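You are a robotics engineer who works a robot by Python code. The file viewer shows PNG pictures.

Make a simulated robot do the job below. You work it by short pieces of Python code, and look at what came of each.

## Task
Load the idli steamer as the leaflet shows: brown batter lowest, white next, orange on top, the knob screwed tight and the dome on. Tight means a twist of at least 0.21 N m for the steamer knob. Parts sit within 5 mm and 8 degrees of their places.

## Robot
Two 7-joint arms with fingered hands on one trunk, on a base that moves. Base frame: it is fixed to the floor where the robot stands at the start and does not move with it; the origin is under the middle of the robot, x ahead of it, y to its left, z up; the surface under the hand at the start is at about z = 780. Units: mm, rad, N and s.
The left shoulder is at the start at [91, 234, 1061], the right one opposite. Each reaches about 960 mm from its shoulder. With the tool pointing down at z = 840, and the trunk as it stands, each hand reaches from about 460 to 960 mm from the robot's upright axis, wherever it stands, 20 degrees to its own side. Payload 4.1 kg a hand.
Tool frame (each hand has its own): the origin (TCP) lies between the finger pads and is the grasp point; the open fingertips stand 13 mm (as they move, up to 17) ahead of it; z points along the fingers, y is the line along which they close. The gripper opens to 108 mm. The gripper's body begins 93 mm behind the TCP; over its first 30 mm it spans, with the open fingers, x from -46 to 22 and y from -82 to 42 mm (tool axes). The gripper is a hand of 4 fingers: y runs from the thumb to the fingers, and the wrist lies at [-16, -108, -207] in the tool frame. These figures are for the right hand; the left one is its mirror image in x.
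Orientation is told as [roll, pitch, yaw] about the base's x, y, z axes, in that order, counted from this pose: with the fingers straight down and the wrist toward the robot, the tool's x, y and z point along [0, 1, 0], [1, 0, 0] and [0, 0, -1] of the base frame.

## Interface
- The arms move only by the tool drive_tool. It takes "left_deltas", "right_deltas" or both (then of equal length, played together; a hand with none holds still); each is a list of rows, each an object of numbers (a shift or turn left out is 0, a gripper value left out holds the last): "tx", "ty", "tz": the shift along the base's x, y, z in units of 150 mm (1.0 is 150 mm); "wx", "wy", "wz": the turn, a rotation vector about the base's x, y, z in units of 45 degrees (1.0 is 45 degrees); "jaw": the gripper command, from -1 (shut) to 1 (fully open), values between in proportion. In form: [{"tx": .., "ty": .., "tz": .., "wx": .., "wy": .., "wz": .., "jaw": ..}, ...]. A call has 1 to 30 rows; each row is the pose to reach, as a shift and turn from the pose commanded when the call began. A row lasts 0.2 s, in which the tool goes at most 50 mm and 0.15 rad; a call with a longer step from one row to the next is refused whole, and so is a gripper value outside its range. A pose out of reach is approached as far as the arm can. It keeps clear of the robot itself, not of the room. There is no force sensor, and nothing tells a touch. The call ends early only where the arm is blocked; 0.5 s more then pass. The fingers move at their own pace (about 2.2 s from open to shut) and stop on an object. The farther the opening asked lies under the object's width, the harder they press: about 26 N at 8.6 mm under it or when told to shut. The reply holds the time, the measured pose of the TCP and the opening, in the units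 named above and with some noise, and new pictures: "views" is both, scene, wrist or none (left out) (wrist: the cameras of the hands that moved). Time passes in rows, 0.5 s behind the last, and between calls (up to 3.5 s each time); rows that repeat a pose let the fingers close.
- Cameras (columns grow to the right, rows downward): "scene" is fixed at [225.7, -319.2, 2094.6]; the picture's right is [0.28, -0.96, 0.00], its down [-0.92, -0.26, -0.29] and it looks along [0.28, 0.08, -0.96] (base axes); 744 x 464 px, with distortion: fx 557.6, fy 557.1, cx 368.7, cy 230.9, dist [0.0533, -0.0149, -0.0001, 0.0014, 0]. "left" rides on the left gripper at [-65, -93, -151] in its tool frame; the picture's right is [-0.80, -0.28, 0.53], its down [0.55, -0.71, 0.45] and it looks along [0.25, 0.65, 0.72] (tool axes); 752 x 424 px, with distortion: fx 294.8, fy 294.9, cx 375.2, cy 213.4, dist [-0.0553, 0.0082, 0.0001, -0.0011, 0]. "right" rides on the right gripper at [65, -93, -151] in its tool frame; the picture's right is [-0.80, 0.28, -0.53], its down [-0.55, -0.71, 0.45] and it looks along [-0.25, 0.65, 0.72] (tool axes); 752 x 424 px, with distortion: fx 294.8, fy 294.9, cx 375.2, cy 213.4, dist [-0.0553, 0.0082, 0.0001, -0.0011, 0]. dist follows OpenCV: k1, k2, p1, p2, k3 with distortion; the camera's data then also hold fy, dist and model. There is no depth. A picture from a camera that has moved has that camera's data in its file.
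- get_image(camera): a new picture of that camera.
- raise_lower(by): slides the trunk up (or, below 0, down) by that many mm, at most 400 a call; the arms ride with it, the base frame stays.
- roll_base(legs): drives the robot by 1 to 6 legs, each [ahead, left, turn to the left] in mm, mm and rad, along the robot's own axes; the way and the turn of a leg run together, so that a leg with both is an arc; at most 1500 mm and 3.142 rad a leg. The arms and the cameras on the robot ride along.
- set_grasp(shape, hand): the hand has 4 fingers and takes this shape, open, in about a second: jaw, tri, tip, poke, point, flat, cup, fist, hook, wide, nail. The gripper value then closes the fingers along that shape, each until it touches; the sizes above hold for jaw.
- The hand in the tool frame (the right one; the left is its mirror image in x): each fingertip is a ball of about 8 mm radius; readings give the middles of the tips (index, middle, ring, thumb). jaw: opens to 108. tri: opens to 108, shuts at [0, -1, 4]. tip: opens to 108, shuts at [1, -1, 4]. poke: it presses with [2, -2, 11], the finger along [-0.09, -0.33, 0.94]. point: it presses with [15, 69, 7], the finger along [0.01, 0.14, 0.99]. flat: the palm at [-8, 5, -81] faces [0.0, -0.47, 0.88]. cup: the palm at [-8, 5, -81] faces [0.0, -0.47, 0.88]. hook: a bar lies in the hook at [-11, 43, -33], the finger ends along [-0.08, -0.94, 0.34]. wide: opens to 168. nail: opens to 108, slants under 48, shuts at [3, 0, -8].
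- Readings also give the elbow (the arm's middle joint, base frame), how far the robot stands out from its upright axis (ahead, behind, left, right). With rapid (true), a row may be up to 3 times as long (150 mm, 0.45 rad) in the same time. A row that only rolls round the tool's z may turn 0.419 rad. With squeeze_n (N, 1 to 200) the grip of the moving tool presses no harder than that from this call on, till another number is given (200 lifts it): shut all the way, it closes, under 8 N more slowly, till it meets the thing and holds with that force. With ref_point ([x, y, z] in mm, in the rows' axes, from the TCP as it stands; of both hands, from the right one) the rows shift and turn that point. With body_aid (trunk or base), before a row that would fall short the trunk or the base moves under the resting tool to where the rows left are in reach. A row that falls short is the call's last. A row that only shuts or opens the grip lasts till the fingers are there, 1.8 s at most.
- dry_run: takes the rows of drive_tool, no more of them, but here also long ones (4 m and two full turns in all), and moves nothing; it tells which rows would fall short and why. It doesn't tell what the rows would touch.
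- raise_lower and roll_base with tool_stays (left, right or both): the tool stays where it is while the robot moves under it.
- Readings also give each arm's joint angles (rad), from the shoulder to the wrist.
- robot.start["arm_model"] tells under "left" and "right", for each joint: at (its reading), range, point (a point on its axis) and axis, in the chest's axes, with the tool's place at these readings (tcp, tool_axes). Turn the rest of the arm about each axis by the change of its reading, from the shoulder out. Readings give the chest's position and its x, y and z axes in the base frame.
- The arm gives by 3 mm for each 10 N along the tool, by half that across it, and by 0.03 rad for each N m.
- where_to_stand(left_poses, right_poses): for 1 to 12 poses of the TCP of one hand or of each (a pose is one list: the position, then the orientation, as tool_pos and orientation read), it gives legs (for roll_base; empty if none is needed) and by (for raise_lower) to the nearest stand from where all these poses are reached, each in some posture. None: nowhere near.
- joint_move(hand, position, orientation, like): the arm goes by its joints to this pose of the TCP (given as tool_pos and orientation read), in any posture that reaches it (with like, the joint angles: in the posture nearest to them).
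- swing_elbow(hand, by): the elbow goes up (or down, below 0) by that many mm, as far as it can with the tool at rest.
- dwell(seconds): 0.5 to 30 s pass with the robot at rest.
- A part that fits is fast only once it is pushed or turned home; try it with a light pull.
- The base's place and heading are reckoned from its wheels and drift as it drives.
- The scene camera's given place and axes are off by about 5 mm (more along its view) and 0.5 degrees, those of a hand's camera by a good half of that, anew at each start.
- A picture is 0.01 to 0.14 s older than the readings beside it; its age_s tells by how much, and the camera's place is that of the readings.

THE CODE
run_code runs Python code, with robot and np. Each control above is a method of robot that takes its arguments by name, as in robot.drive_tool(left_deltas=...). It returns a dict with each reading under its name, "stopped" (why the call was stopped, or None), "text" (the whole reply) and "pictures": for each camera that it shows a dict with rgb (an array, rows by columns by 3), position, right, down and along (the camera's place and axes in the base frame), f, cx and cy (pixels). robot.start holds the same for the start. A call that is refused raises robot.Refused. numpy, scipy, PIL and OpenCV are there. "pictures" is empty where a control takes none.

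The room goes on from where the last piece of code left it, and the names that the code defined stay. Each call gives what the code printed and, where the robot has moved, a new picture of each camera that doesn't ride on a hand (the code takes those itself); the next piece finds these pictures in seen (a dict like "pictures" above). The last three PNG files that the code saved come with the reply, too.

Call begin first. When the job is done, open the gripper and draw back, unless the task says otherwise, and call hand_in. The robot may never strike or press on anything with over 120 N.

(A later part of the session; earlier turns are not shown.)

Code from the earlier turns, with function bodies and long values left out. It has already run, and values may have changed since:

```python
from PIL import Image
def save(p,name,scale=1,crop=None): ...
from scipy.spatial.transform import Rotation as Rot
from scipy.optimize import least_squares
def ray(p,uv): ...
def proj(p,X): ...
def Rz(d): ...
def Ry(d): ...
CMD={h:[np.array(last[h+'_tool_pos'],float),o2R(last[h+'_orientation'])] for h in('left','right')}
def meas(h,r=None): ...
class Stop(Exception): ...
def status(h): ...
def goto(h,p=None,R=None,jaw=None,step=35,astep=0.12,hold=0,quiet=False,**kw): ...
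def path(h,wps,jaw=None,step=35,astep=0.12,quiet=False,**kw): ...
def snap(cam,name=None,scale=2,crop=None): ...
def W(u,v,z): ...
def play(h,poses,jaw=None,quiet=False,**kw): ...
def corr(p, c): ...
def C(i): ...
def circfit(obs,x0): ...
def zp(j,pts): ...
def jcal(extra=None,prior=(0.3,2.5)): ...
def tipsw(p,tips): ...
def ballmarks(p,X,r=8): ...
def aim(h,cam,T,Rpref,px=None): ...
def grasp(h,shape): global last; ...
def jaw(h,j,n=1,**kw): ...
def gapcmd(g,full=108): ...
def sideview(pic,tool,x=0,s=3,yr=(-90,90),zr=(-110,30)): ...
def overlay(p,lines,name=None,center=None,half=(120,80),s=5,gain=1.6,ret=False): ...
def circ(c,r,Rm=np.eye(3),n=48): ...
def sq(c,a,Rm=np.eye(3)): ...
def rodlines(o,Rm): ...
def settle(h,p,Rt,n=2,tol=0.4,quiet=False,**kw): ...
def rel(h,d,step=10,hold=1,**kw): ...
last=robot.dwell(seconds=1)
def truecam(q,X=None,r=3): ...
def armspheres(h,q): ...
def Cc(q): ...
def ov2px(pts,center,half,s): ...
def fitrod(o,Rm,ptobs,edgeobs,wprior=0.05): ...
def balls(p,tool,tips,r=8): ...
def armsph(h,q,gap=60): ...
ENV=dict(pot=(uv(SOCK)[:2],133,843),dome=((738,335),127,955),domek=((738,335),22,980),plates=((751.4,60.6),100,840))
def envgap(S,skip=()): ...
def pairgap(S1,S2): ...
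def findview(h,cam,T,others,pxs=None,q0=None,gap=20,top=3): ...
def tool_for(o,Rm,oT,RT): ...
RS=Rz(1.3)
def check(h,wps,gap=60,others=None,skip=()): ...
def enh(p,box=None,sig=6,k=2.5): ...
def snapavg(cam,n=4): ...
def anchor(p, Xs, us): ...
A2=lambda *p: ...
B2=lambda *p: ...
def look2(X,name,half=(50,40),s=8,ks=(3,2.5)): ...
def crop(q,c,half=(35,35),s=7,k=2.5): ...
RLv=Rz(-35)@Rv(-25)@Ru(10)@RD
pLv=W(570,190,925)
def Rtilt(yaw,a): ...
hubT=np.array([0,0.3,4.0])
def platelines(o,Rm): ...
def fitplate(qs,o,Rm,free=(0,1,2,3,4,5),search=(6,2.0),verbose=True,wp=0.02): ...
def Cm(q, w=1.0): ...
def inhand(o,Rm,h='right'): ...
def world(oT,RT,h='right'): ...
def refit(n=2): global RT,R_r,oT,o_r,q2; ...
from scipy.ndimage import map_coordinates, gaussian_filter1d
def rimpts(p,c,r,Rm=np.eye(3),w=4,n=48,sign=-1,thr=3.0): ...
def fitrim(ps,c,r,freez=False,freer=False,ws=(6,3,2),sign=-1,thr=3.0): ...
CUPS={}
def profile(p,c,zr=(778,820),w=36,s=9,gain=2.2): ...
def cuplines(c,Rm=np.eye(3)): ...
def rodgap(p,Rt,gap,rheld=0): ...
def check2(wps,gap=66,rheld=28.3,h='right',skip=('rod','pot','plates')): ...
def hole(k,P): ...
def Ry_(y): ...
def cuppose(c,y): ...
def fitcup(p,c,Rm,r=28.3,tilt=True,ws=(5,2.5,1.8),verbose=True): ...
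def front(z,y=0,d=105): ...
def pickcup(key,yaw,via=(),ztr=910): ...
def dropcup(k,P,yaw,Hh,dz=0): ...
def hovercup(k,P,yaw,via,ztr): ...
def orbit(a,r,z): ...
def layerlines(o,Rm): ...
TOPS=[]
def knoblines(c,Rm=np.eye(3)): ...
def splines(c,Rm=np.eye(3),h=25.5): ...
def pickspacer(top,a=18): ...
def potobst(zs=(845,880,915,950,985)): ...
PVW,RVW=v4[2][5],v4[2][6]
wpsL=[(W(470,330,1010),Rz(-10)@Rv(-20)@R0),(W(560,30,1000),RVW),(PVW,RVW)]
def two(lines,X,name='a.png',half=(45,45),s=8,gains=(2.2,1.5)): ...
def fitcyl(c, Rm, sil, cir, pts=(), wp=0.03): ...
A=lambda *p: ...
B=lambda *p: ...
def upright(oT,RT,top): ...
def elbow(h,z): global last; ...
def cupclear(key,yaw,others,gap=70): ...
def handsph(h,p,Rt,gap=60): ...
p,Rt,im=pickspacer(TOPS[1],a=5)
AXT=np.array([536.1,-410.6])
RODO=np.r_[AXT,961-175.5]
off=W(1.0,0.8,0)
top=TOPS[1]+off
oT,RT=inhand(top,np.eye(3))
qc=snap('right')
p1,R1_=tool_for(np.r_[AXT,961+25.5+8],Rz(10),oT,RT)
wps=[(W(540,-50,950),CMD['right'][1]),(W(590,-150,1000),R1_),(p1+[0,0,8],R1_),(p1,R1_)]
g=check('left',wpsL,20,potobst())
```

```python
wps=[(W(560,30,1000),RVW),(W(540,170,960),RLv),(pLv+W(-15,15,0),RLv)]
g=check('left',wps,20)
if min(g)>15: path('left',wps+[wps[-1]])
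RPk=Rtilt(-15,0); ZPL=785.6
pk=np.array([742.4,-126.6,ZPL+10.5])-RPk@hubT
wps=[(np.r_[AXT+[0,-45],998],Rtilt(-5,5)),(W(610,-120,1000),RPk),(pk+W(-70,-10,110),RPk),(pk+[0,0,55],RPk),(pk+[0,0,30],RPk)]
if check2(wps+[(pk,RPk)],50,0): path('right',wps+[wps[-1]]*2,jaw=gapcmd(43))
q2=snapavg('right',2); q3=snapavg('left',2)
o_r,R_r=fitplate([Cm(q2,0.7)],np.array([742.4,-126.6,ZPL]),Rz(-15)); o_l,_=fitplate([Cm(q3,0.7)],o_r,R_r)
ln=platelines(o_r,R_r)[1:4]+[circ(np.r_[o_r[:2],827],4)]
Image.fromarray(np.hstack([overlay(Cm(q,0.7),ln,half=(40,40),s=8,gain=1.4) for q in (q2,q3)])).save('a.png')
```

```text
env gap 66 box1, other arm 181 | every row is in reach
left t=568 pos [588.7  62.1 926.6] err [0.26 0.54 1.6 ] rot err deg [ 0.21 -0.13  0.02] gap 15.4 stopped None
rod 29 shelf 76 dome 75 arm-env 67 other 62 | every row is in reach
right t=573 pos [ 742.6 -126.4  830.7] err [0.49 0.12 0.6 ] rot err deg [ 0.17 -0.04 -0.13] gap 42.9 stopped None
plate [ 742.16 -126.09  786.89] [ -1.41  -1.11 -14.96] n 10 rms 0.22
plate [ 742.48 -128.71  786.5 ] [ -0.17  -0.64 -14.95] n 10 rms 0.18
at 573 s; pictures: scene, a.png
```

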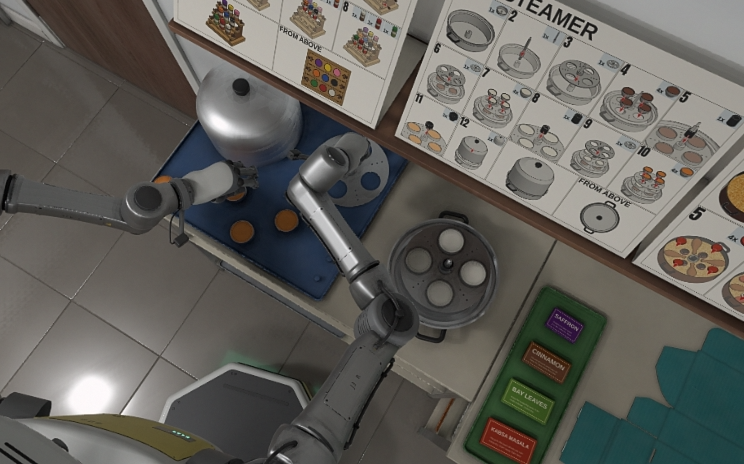

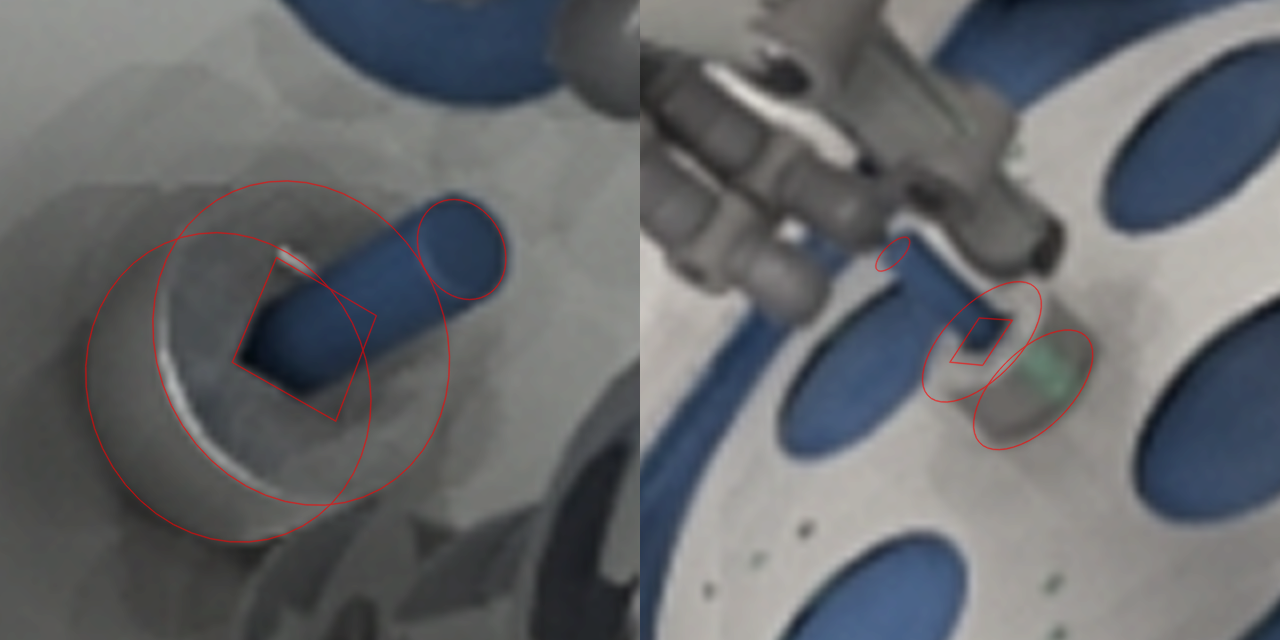

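```python
print(last['right_elbow']); elbow('right',1110)
pk=np.array([742.6,-126.6,786.3+10.5])-RPk@hubT
goto('right',pk,RPk,step=6,hold=2)
jaw('right',-1,3,squeeze_n=18)
oT,RT=inhand(np.array([742.6,-126.6,786.3]),Rz(-15)); refit()
rel('right',[0,0,12],step=3,hold=1); refit()
rel('right',[0,0,44],step=5,hold=1); refit()
q3=snap('left'); save(q3,'a.png',4,(330,120,580,310))
```

```text
[355.2, -318.1, 1021.4]
right t=574 pos [ 742.8 -126.6  830.8] err [ 0.69 -0.08  0.7 ] rot err deg [ 0.03 -0.13 -0.24] gap 42.9 stopped None
[1.194, 0.63, -1.445, 1.379, 0.686, -1.133, 1.541] [386.7, -343.1, 1113.7]
right t=576 pos [ 742.6 -125.7  801. ] err [0.29 0.82 0.2 ] rot err deg [ 0.17 -0.04 -0.13] gap 42.9 stopped None
right jaw -1 gap 20.2 [[9.6, 16.0, 3.3], [-9.2, 15.6, 3.7], [-26.6, -6.9, -66.3], [-0.4, -19.3, 2.9]]
plate [ 741.42 -124.8   787.34] [ -0.01   0.01 -15.08] n 9 rms 0.08
   in hand [ 1.43 -1.31 13.46] gap 20.2
right t=579 pos [ 742.3 -127.9  812.4] err [-0.01 -1.38 -0.4 ] rot err deg [ 0.17 -0.04 -0.13] gap 18.6 stopped None
plate [ 741.85 -124.79  798.4 ] [  0.68  -0.25 -16.81] n 9 rms 0.05
   in hand [ 1.55 -0.89 14.4 ] gap 18.6
right t=582 pos [ 743.3 -126.9  854.8] err [ 0.99 -0.38 -2.  ] rot err deg [ 0.17 -0.04 -0.24] gap 19.2 stopped None
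plate [ 741.5  -124.48  843.26] [ -0.98  -0.69 -16.42] n 7 rms 0.11
   in hand [ 1.77 -1.31 13.54] gap 19.2
at 582 s; pictures: scene, a.png
```

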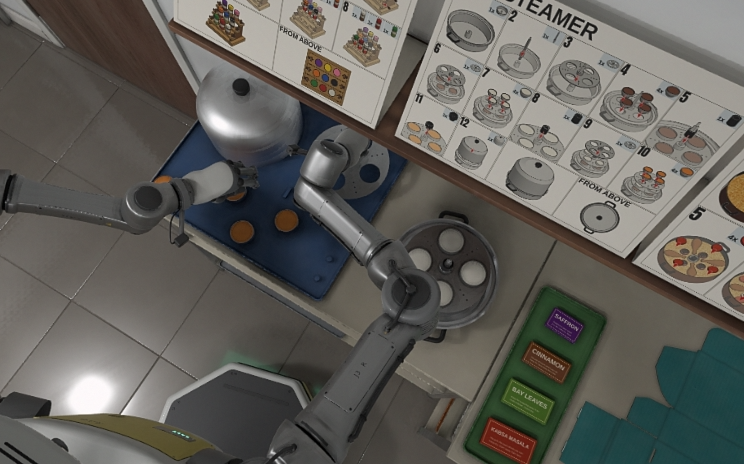

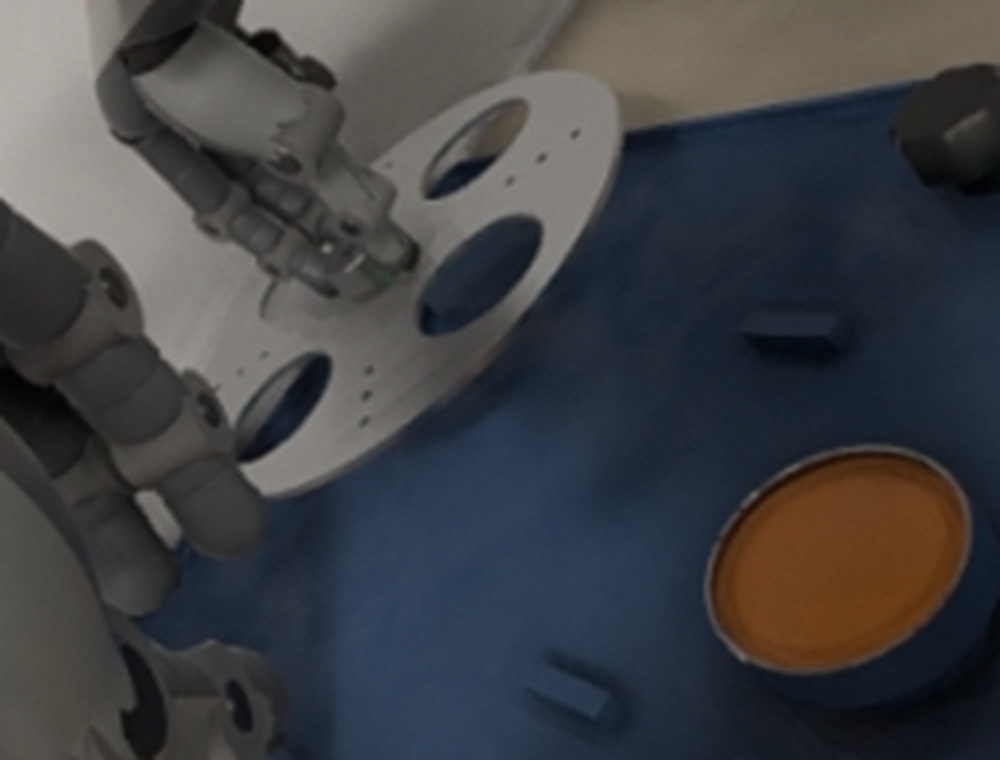

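```python
pA,RA=tool_for(np.r_[AXT,978],RS,oT,RT)
wps=[(CMD['right'][0]+W(-15,-20,15),RPk),(W(690,-10,905),RPk),(W(620,-60,992),RPk),(pA,RA)]
if check2(wps,30,0): path('right',wps+[wps[-1]]*2,step=22)
refit()
goto('right',*tool_for(np.r_[AXT,968],RS,oT,RT),step=6,hold=1); refit()
overlay(Cm(q2),platelines(o_r,R_r),'a.png',half=(150,120),s=3,gain=1.5,center=(330,290));
```

```text
rod 19 shelf 73 dome 86 arm-env 135 other 90 | every row is in reach
right t=588 pos [ 538.1 -412.   991.6] err [0.44 0.53 0.11] rot err deg [ 0.04 -0.03 -0.21] gap 19.5 stopped None
plate [ 535.62 -410.33  978.7 ] [1.29 3.   0.5 ] n 8 rms 0.16
   in hand [ 2.07 -1.78 12.85] gap 19.5
right t=589 pos [ 536.3 -411.3  980.1] err [-1.19  1.2  -0.83] rot err deg [ 0.05  0.28 -0.14] gap 19.5 stopped None
plate [ 535.56 -410.57  968.35] [0.19 0.02 1.11] n 8 rms 0.24
   in hand [ 2.13 -2.3  12.49] gap 19.5
at 589 s; pictures: scene, a.png
```

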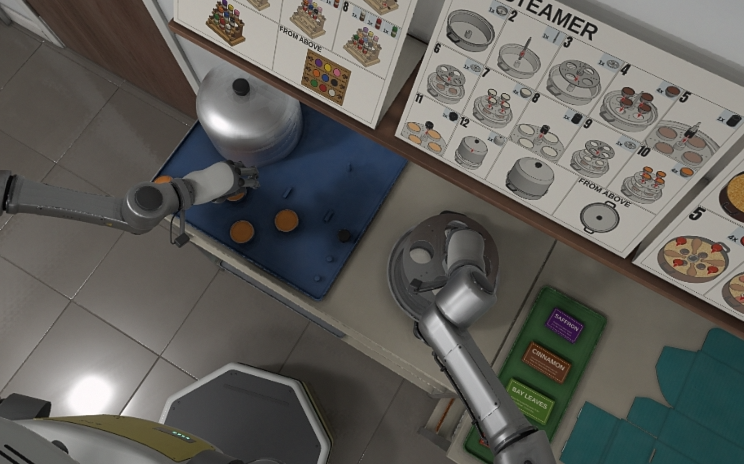

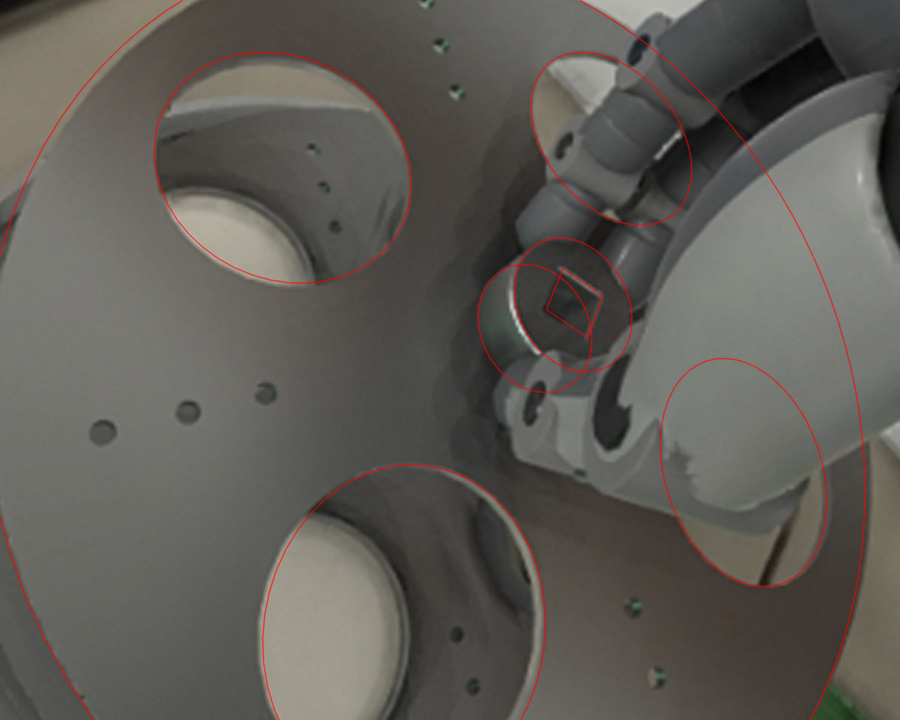

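```python
ims=[]; RTool=Ry(0.7)@CMD['right'][1]; oT0=oT.copy()
for z,st in ((953,4),(939,3),(932,2.5),(928.5,1.5)):
    goto('right',np.r_[AXT,z]-RTool@oT0,RTool,step=st,hold=1); refit(1)
    ims.append(crop(q2,(378,280),k=1.5,s=5))
    if abs(oT[2]-oT0[2])>3 or meas('right')[0][2]-CMD['right'][0][2]>2.5: print('resistance'); break
Image.fromarray(np.hstack(ims)).save('a.png'); fitplate([Cm(q2,0)],o_r,R_r);
```

```text
right t=590 pos [ 539.1 -412.1  964.5] err [ 0.92  0.43 -1.06] rot err deg [-0.1   0.03 -0.2 ] gap 19.5 stopped None
plate [ 536.53 -410.68  952.62] [-1.34 -0.3   1.52] n 8 rms 0.18
   in hand [ 2.02 -1.88 12.88] gap 19.5
right t=592 pos [ 539.2 -410.   961.9] err [ 1.02  2.53 10.34] rot err deg [-0.23 -0.56 -0.04] gap 20.5 stopped None
plate [ 536.08 -410.12  939.64] [ 0.67 -0.26  1.91] n 8 rms 0.26
   in hand [ 2.6  -2.27 11.85] gap 20.5
resistance
Traceback (most recent call last):
  File "code117", line 7, in <module>
    Image.fromarray(np.hstack(ims)).save('a.png'); fitplate([Cm(q2,0)],o_r,R_r);
                                                   ~~~~~~~~^^^^^^^^^^^^^^^^^^^^
  File "code60", line 25, in fitplate
    s=least_squares(f,np.zeros(len(free)),loss='cauchy',f_scale=0.7); o,Rm=pose(s.x)
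  File "code60", line 24, in f
    oo,RR=pose(y); return np.r_[np.concatenate([proj(c,oo+RR@PD[k])-b for c,k,b in obs]),y*wp]
                                ~~~~~~~~~~~~~~^^^^^^^^^^^^^^^^^^^^^^^^^^^^^^^^^^^^^^^^^^
ValueError: need at least one array to concatenate
at 592 s; pictures: scene, a.png
```

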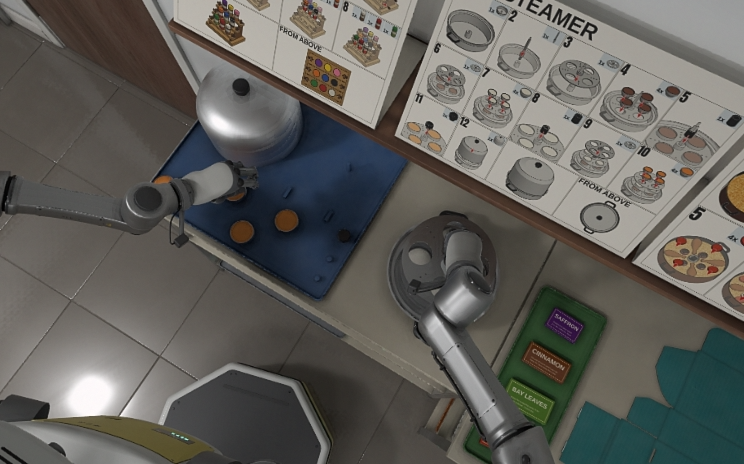

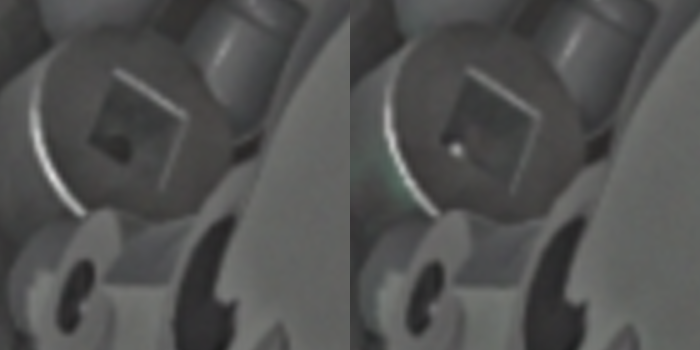

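```python
rel('right',[0,0,16],step=6,hold=2); refit(2)
wps=[(W(560,30,990),RVW),(PVW+[0,0,-38],RVW)]
g=check('left',wps,20,potobst())
if min(g)>15: path('left',wps+[wps[-1]])
q3=snapavg('left',3); refit(3)
Image.fromarray(np.hstack([crop(q2,(378,280),k=2,s=10),crop(q3,proj(Cm(q3),np.r_[AXT,948]),k=2,s=10)])).save('a.png'); save(q3,'b.png',2)
```

```text
right t=593 pos [ 538.  -412.7  967.3] err [-0.18 -0.17 -0.26] rot err deg [-0.09 -0.03 -0.15] gap 19.3 stopped None
plate [ 537.3  -410.51  954.71] [ 0.16 -0.52  0.62] n 8 rms 0.17
   in hand [ 2.15 -1.1  12.81] gap 19.3
env gap 31 pot, other arm 38 | every row is in reach
left t=596 pos [ 594.2 -260.9  948.3] err [-1.86  1.13  1.05] rot err deg [ 0.1  -0.15 -0.22] gap 15.4 stopped None
plate [ 536.62 -409.94  955.  ] [1.9  0.29 1.39] n 8 rms 0.32
   in hand [ 2.76 -1.74 12.5 ] gap 19.3
at 596 s; pictures: scene, a.png, b.png
```

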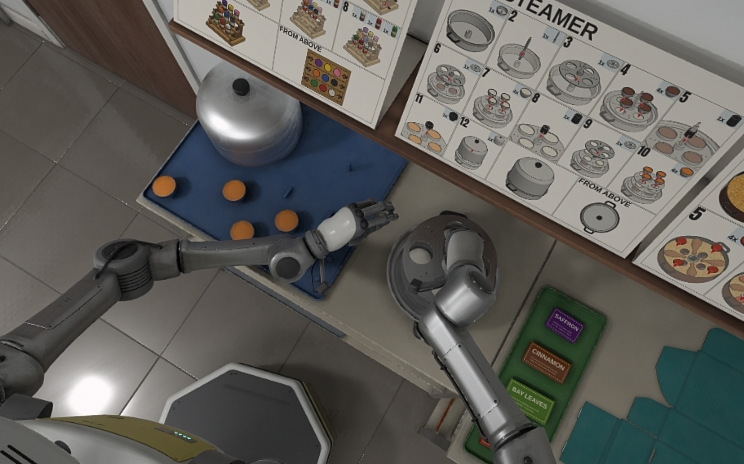

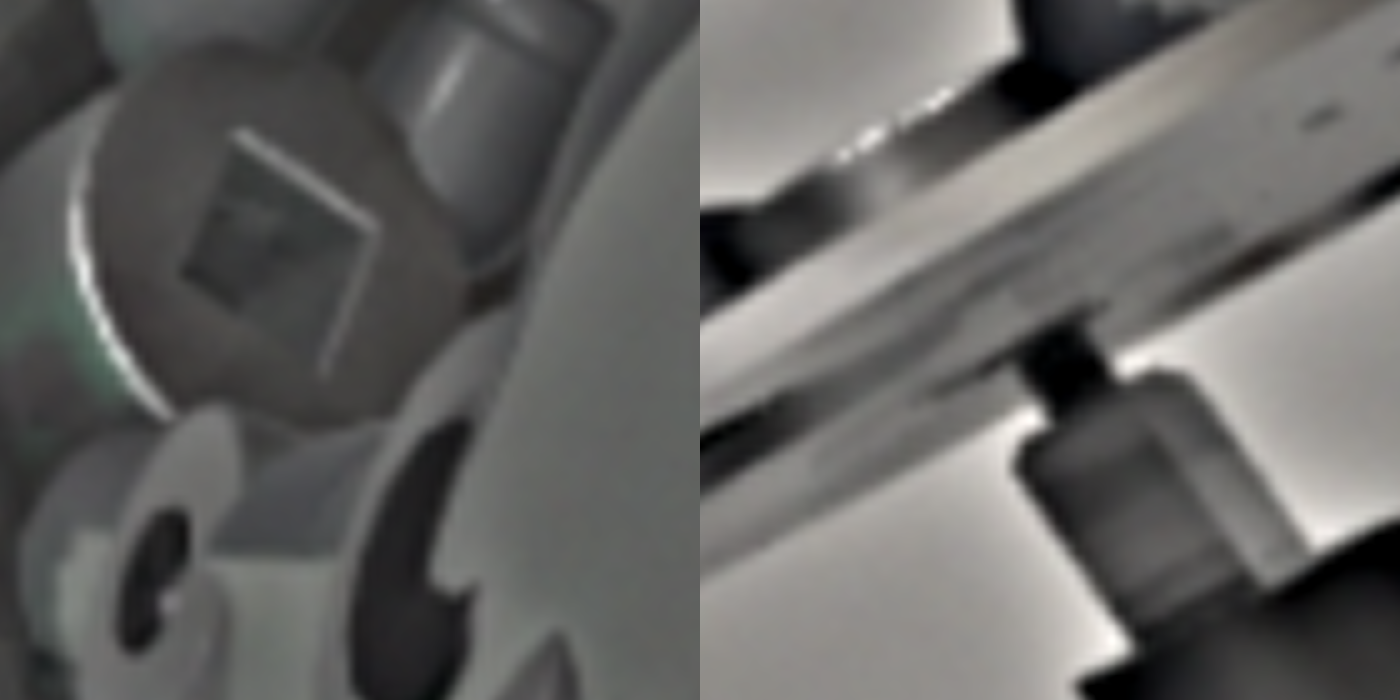

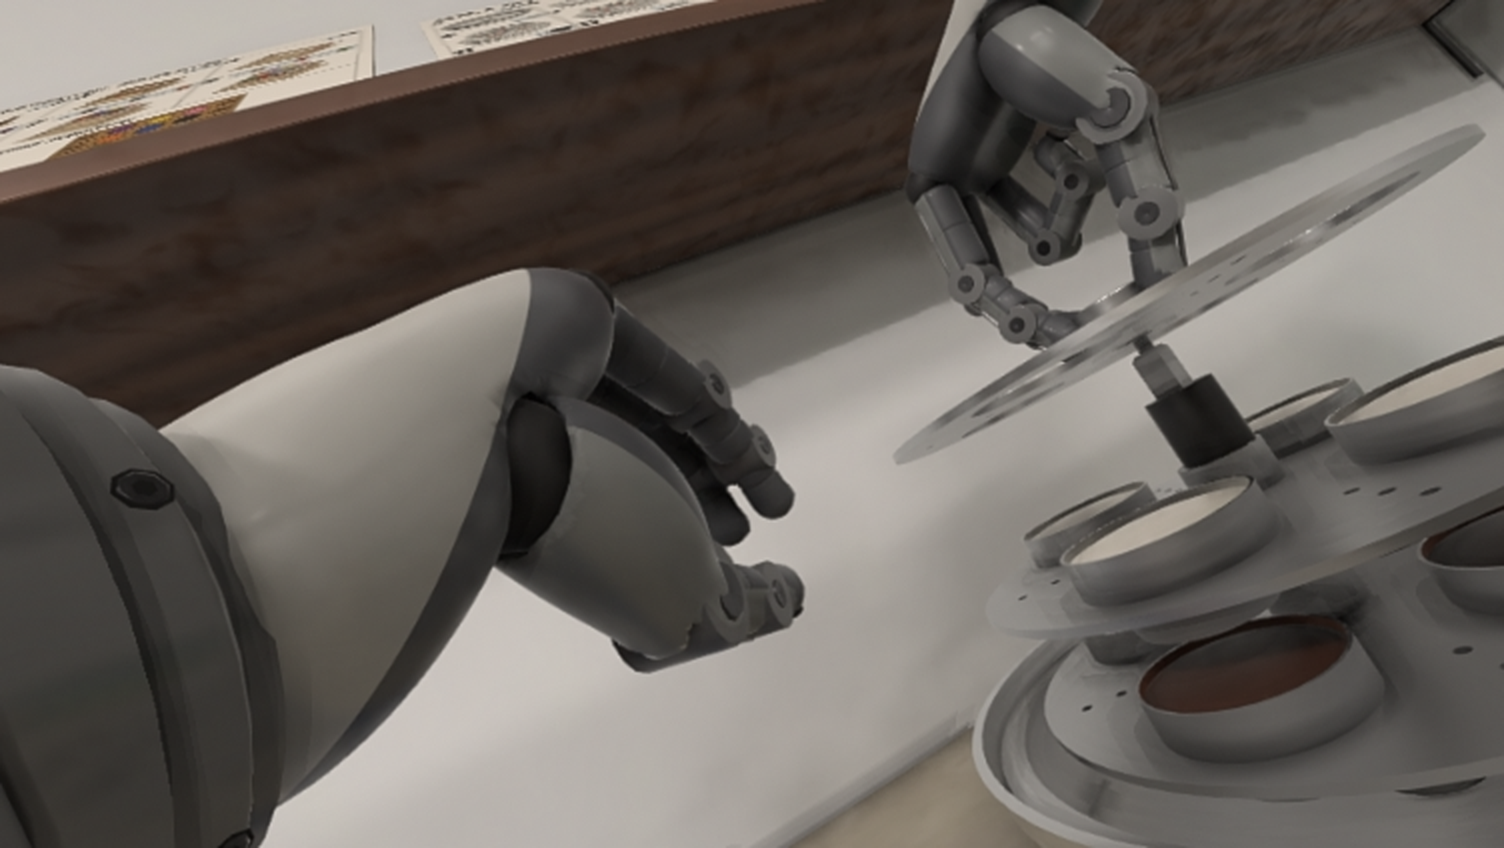

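```python
def edgepts(p,c,r,Rm,w,n):
    g=p['rgb'].astype(float).mean(2); out=[]; rs=np.arange(r-w,r+w+0.01,0.15)
    for t in np.linspace(0,2*np.pi,n,endpoint=False):
        d=Rm[:,0]*np.cos(t)+Rm[:,1]*np.sin(t); u=proj(p,np.array(c)+np.outer(rs,d))
        if u.min()<2 or u[:,0].max()>g.shape[1]-3 or u[:,1].max()>g.shape[0]-3: continue
        if p['cam']=='right' and u[:,0].max()>345 and u[:,1].max()>190: continue
        if p['cam']=='right' and u[:,0].max()>420: continue
        v=map_coordinates(g,[u[:,1],u[:,0]],order=1); dv=np.abs(gaussian_filter1d(v,2.5,order=1))/0.15
        k=np.argmax(dv[3:-3])+3
        if dv[k]>5 and 3<k<len(rs)-4: out.append((u[k],c+d*r))
    return out
def fitplate_e(p,o,Rm):
    for w in (3,1.8,1.2):
        obs=[]
        for cl,r,n in [(np.array([61*np.cos(t),61*np.sin(t),0]),25.3,60) for t in np.arange(4)*np.pi/2]+[(np.zeros(3),98.6,160)]:
            for u,X in edgepts(p,o+Rm@cl,r,Rm,w,n):
                # keep only the edges whose wall is hidden from the camera
                nrm=(X-(o+Rm@cl))/r*(1 if r>50 else -1)
                if nrm@(p['position']-X)<0: obs.append((u,cl,r))
        d=ray(p,np.array([a[0] for a in obs])); CL=np.array([a[1] for a in obs]); RR_=np.array([a[2] for a in obs])
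        def un(x): return o+x[:3],Rot.from_rotvec(x[3:6]/100).as_matrix()@Rm
        def f(x):
            oo,R_=un(x); n=R_[:,2]; t=((oo-p['position'])@n)/(d@n); P=(p['position']+d*t[:,None]-oo)@R_
            return np.r_[np.linalg.norm(P-CL,axis=1)-RR_,x*0.02]
        s=least_squares(f,np.zeros(6),loss='cauchy',f_scale=0.25); o,Rm=un(s.x)
    print('edge fit',o,Rot.from_matrix(Rm).as_euler('xyz',degrees=True),len(obs),int((np.abs(s.fun)<0.3).sum())); return o,Rm
oe,Re=fitplate_e(Cm(q2),o_r,R_r)
print('dot fit',o_r,Rot.from_matrix(R_r).as_euler('xyz',degrees=True))
a=overlay(Cm(q2),platelines(oe,Re),half=(150,120),s=3,gain=1.5,center=(330,290))
pl=Cm(q3,0.5)
b=overlay(pl,platelines(oe,Re)+rodlines(RODO,RS)+[sq(oe-Re[:,2]*3,10.4,Re)],half=(45,36),s=10,gain=1.3,center=proj(pl,np.r_[AXT,950]))
Image.fromarray(np.hstack([a,b])).save('a.png')
```

```text
edge fit [ 537.18 -410.14  954.08] [ 0.57 -0.85  1.2 ] 89 90
dot fit [ 536.62 -409.94  955.  ] [1.9  0.29 1.39]
at 596 s; pictures: a.png
```

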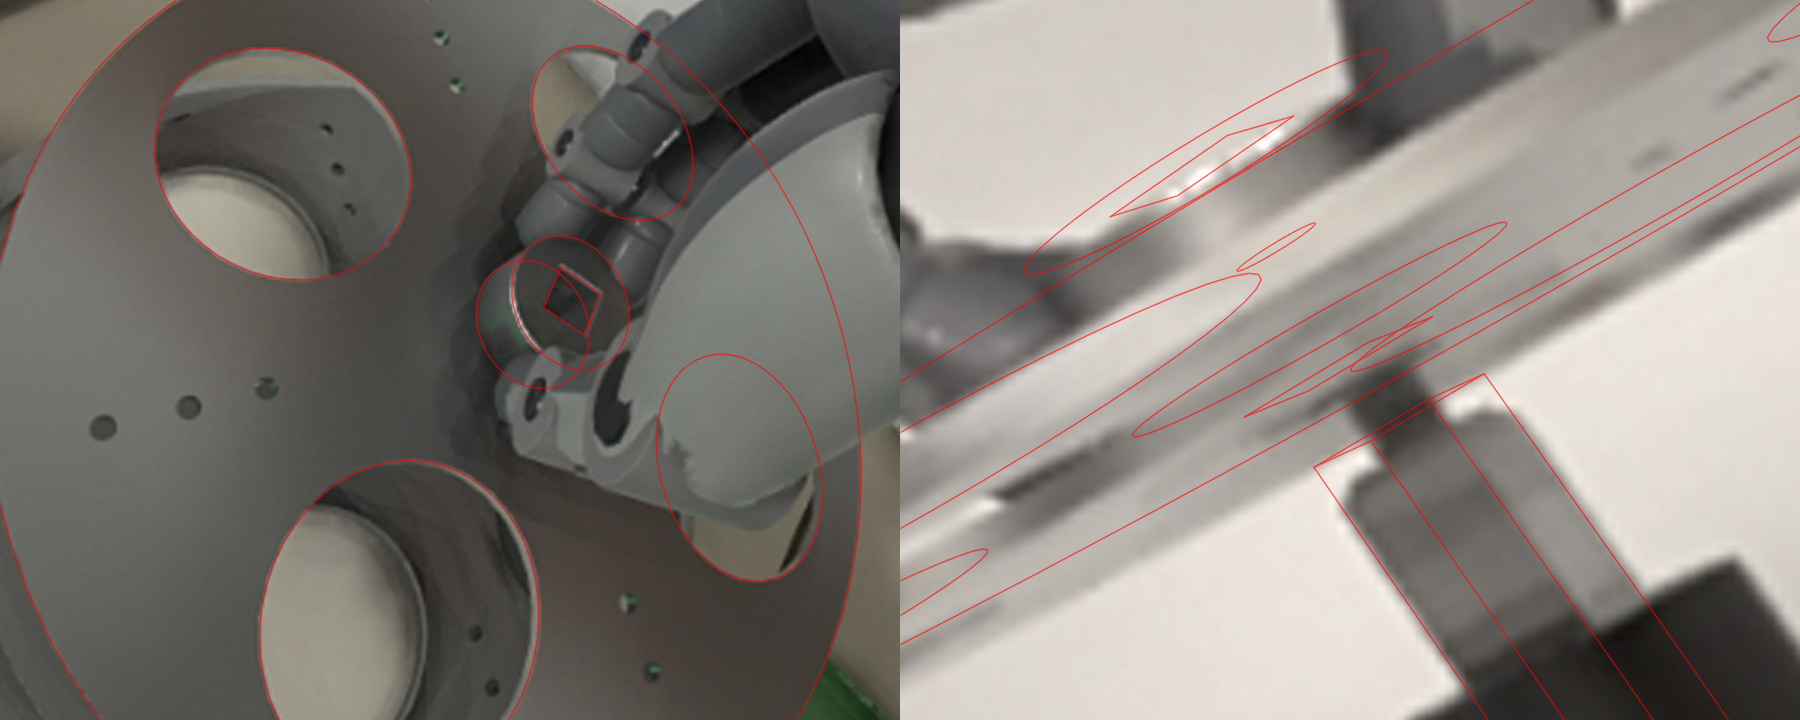

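```python
oT,RT=inhand(oe,Re); oT0=oT.copy()
p,RTool=tool_for(np.r_[535.6,-410.9,953],RS,oT,RT)
goto('right',p,RTool,step=2,hold=1)
qa=snapavg('left',2); q2=snap('right'); fitplate_e(Cm(q2),*world(oT,RT))
rel('right',[0,0,-7.5],step=1.5,hold=1)
qb=snapavg('left',2); q2=snap('right')
Image.fromarray(np.hstack([crop(q,proj(Cm(q3),np.r_[AXT,948]),k=2,s=7) for q in (qa,qb)]+[crop(q2,(378,280),k=2,s=7)])).save('a.png')
```

```text
right t=597 pos [ 537.2 -412.4  966. ] err [ 0.41  0.75 -0.48] rot err deg [0.32 0.1  0.16] gap 19.1 stopped None
edge fit [ 535.48 -410.95  952.95] [ 0.11 -0.4   1.36] 92 95
right t=599 pos [ 535.3 -412.   958.5] err [-1.49  1.15 -0.48] rot err deg [0.21 0.09 0.15] gap 18.9 stopped None
at 599 s; pictures: scene, a.png
```

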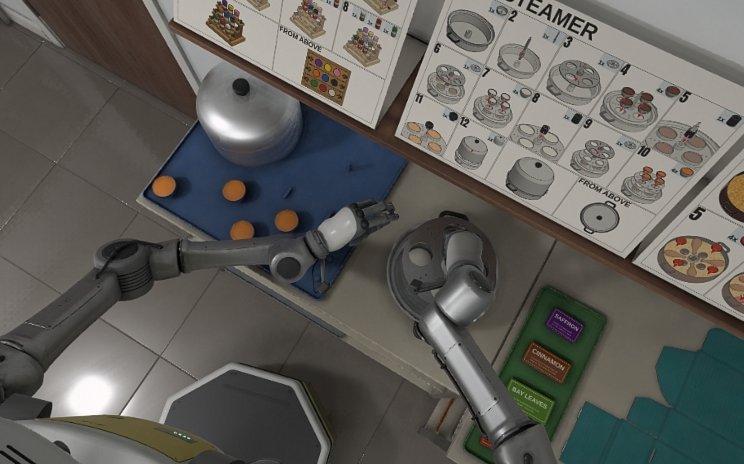

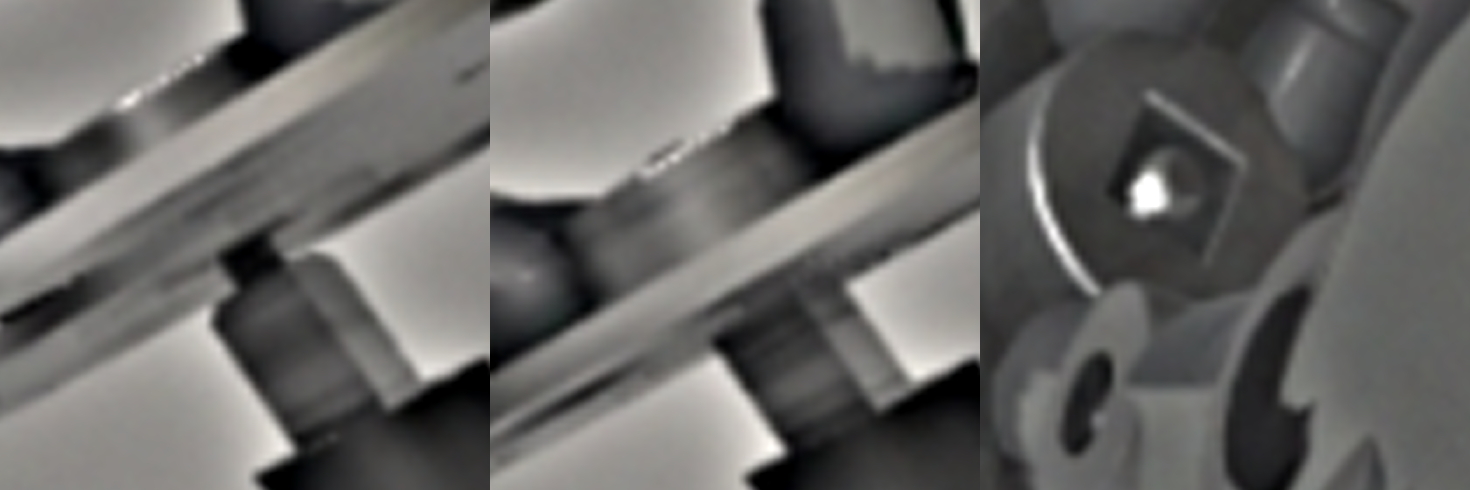

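```python
z=945.5
for dz in (-4.5,-4.5,-4,-3,-1.5):
    rel('right',[0,0,dz],step=2.3,hold=1); z+=dz
    e=meas('right')[0][2]-CMD['right'][0][2]; print(z,round(e,1))
    if e>2.2: break
qb=snapavg('left',2); q2=snap('right')
Image.fromarray(np.hstack([crop(qb,proj(Cm(q3),np.r_[AXT,940]),k=2,s=7),crop(q2,(378,280),k=2,s=7)])).save('a.png')
```

```text
right t=600 pos [ 536.4 -412.5  953.9] err [-0.39  0.65 -0.58] rot err deg [0.21 0.09 0.15] gap 18.9 stopped None
941.0 -0.6
right t=601 pos [ 537.2 -411.8  949. ] err [ 0.41  1.35 -0.98] rot err deg [0.21 0.09 0.15] gap 18.4 stopped None
936.5 -1.0
right t=602 pos [ 536.7 -413.3  945.8] err [-0.09 -0.15 -0.18] rot err deg [0.21 0.09 0.15] gap 18.4 stopped None
932.5 -0.2
right t=603 pos [ 537.8 -413.2  943.4] err [ 1.01 -0.05  0.42] rot err deg [ 0.22 -0.03  0.16] gap 18.5 stopped None
929.5 0.4
right t=604 pos [ 537.6 -412.8  943.2] err [0.81 0.35 1.72] rot err deg [ 0.22 -0.03  0.16] gap 18.6 stopped None
928.0 1.7
at 604 s; pictures: scene, a.png
```

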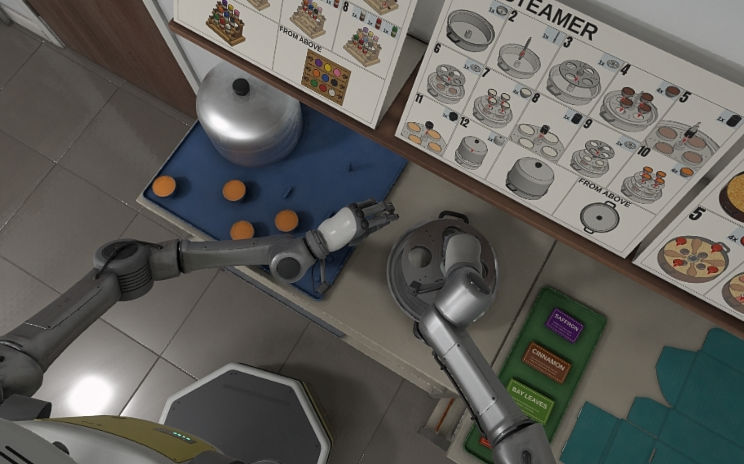

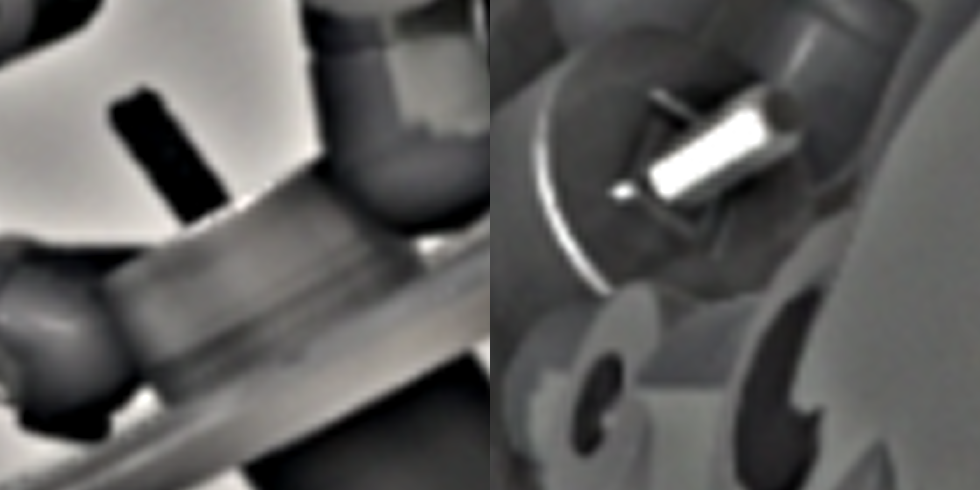

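```python
import inspect
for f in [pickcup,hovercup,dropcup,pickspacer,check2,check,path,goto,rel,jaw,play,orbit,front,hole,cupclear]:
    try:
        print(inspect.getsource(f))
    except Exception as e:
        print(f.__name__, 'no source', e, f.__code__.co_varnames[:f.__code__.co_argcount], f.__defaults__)
status()
print(ENV, CUPS, TOPS)
```

```text
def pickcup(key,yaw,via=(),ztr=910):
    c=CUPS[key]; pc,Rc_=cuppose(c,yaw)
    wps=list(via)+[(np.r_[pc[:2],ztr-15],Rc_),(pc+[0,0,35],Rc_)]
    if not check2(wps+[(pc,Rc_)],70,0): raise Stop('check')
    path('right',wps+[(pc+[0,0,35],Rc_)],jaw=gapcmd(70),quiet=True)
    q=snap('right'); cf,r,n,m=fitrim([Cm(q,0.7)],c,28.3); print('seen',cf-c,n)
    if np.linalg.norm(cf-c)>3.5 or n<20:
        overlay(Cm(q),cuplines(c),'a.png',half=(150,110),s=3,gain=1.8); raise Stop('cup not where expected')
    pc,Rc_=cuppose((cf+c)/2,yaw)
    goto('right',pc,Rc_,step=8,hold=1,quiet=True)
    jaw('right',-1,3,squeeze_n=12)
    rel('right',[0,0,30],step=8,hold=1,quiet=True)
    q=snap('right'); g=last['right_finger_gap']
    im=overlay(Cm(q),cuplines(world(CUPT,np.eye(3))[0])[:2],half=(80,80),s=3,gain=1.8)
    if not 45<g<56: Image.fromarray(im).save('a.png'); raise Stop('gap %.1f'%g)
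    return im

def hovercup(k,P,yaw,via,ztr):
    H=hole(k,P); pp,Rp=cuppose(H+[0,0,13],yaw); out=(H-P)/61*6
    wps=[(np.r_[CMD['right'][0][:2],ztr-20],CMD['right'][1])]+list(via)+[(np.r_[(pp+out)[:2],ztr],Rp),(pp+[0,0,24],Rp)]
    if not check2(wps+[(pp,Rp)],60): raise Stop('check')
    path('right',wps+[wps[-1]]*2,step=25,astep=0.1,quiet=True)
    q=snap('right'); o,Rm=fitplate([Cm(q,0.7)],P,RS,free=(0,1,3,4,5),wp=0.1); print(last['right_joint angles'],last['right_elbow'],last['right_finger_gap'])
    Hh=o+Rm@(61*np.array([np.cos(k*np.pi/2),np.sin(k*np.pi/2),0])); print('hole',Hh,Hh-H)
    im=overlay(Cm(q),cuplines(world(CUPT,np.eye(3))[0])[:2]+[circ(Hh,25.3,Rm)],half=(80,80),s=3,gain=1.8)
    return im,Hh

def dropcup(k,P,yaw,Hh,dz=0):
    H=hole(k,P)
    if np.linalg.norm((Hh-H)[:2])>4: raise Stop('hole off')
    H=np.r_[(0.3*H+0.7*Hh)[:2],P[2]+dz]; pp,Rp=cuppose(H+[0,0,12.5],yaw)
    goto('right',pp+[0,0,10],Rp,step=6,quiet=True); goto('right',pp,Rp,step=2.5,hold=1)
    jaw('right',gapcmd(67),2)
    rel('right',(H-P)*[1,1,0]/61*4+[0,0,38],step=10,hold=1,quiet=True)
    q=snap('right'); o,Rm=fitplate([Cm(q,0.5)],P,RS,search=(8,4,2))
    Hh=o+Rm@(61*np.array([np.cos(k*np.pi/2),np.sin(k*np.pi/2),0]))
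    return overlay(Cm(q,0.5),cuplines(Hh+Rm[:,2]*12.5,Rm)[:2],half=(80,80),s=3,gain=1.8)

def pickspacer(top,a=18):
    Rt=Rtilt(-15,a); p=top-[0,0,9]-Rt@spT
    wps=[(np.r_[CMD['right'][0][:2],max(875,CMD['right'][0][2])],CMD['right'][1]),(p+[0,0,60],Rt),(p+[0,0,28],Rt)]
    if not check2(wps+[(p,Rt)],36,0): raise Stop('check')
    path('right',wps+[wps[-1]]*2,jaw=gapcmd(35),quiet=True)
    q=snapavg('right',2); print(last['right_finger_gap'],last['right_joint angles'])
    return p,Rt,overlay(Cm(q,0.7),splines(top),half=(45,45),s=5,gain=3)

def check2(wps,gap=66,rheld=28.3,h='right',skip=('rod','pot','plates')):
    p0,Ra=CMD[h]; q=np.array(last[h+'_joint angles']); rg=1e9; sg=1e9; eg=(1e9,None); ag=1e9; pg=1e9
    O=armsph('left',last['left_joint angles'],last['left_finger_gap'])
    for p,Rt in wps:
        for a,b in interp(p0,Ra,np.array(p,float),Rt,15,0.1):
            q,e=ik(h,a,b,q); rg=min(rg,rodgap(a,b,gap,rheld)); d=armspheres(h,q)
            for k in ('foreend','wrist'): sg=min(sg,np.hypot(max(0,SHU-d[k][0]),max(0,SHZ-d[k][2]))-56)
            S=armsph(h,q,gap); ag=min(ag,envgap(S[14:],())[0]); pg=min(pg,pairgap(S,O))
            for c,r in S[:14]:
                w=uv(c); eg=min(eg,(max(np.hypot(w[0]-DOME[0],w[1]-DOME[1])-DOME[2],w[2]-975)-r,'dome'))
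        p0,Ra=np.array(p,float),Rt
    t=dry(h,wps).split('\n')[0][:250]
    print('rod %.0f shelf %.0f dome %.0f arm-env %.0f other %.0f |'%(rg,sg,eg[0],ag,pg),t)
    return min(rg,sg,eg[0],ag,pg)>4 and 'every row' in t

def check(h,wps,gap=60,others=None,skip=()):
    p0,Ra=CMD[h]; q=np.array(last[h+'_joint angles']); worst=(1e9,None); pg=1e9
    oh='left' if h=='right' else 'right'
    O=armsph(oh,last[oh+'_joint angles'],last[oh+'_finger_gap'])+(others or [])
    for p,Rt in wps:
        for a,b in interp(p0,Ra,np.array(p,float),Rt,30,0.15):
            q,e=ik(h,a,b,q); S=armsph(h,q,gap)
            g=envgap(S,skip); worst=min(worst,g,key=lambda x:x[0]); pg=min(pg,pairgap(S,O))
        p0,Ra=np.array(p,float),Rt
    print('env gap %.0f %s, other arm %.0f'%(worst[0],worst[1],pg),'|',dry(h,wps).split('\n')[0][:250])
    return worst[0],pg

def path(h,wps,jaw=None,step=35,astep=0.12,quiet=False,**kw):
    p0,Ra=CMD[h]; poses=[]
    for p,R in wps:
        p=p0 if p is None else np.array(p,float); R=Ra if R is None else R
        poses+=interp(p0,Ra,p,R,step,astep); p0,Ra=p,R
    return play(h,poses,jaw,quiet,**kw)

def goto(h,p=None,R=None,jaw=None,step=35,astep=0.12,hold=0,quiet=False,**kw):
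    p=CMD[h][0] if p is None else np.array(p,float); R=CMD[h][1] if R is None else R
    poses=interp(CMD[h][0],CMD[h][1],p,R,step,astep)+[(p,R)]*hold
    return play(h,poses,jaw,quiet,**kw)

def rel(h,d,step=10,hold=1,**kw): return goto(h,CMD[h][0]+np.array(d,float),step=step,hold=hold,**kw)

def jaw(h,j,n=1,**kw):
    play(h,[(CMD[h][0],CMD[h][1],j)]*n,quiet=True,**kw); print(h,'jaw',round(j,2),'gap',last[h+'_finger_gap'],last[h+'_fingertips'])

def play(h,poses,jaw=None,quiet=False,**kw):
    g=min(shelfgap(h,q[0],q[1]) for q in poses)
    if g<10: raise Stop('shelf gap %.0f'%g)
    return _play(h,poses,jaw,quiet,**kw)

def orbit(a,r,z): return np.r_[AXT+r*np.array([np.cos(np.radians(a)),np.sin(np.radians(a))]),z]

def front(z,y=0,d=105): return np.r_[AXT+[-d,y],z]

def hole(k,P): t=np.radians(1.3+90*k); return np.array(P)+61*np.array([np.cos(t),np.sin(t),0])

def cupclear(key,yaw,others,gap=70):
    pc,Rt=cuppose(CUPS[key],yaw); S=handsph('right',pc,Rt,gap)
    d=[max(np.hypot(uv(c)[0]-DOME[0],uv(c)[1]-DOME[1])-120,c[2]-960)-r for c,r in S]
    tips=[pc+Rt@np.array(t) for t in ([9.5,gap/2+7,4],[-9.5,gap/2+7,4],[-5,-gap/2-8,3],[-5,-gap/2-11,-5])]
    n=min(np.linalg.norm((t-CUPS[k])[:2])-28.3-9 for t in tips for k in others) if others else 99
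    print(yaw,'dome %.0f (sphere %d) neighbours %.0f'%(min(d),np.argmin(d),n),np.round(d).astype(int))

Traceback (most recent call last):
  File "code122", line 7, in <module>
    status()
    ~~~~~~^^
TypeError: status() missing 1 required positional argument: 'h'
at 604 s; pictures: none, as the robot has not moved
```

```python
status('right'); status('left')
print(ENV, CUPS, TOPS)
print(CMD['right'])
rel('right',[0,0,2],quiet=True)
jaw('right',gapcmd(48),2)
rel('right',[0,0,16],step=6,quiet=True)
q=snap('left'); Image.fromarray(q['rgb']).save('a.png')
rel('right',[0,0,36],step=12,quiet=True)
status('right')
q=snap('right'); Image.fromarray(q['rgb']).save('b.png')
q=snap('left'); Image.fromarray(q['rgb']).save('c.png')
```

```text
right t=604 pos [ 537.6 -412.8  943.2] err [0.81 0.35 1.72] rot err deg [ 0.22 -0.03  0.16] gap 18.6 stopped None
left t=604 pos [ 594.9 -261.8  947.1] err [-1.16  0.23 -0.15] rot err deg [ 0.16 -0.13 -0.17] gap 15.4 stopped None
{'pot': (array([ 620.59, -265.98]), 133, 903), 'dome': ((738, 335), 127, 955), 'domek': ((738, 335), 22, 980), 'plates': ((751.4, 60.6), 100, 832), 'rod': (array([ 620.59, -265.98]), 8, 963)} {(0, 0): array([469.5 , -75.36, 811.5 ]), (0, 1): array([489.12,  -1.97, 811.5 ]), (0, 2): array([508.8 ,  71.53, 811.5 ]), (0, 3): array([528.41, 145.5 , 811.5 ]), (0, 4): array([548.17, 219.04, 811.5 ]), (0, 5): array([567.9 , 292.81, 811.5 ]), (1, 0): array([545.1, -95.9, 811.5]), (1, 1): array([564.76, -22.23, 811.5 ]), (1, 2): array([662.81,  45.6 , 811.4 ]), (1, 3): array([604.  , 125.21, 811.5 ]), (1, 4): array([624.09, 198.97, 811.5 ]), (1, 5): array([643.63, 272.83, 811.5 ])} [array([ 451.68, -131.84,  809.51]), array([ 504.86, -145.91,  809.49]), array([ 561.97, -163.56,  810.97])]
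[array([ 536.79, -413.15,  941.48]), array([[-0.06,  1.  ,  0.01],
       [ 1.  ,  0.06, -0.01],
       [-0.02,  0.01, -1.  ]])]
right jaw -0.11 gap 47.1 [[9.5, 32.3, 4.0], [-10.2, 29.0, 4.3], [-26.7, -8.2, -61.2], [-1.8, -30.2, 2.7]]
right t=609 pos [ 535.5 -413.7  994.9] err [-1.29 -0.55 -0.58] rot err deg [-0.13  0.01  0.21] gap 46.9 stopped None
at 609 s; pictures: scene, a.png, b.png, c.png
```

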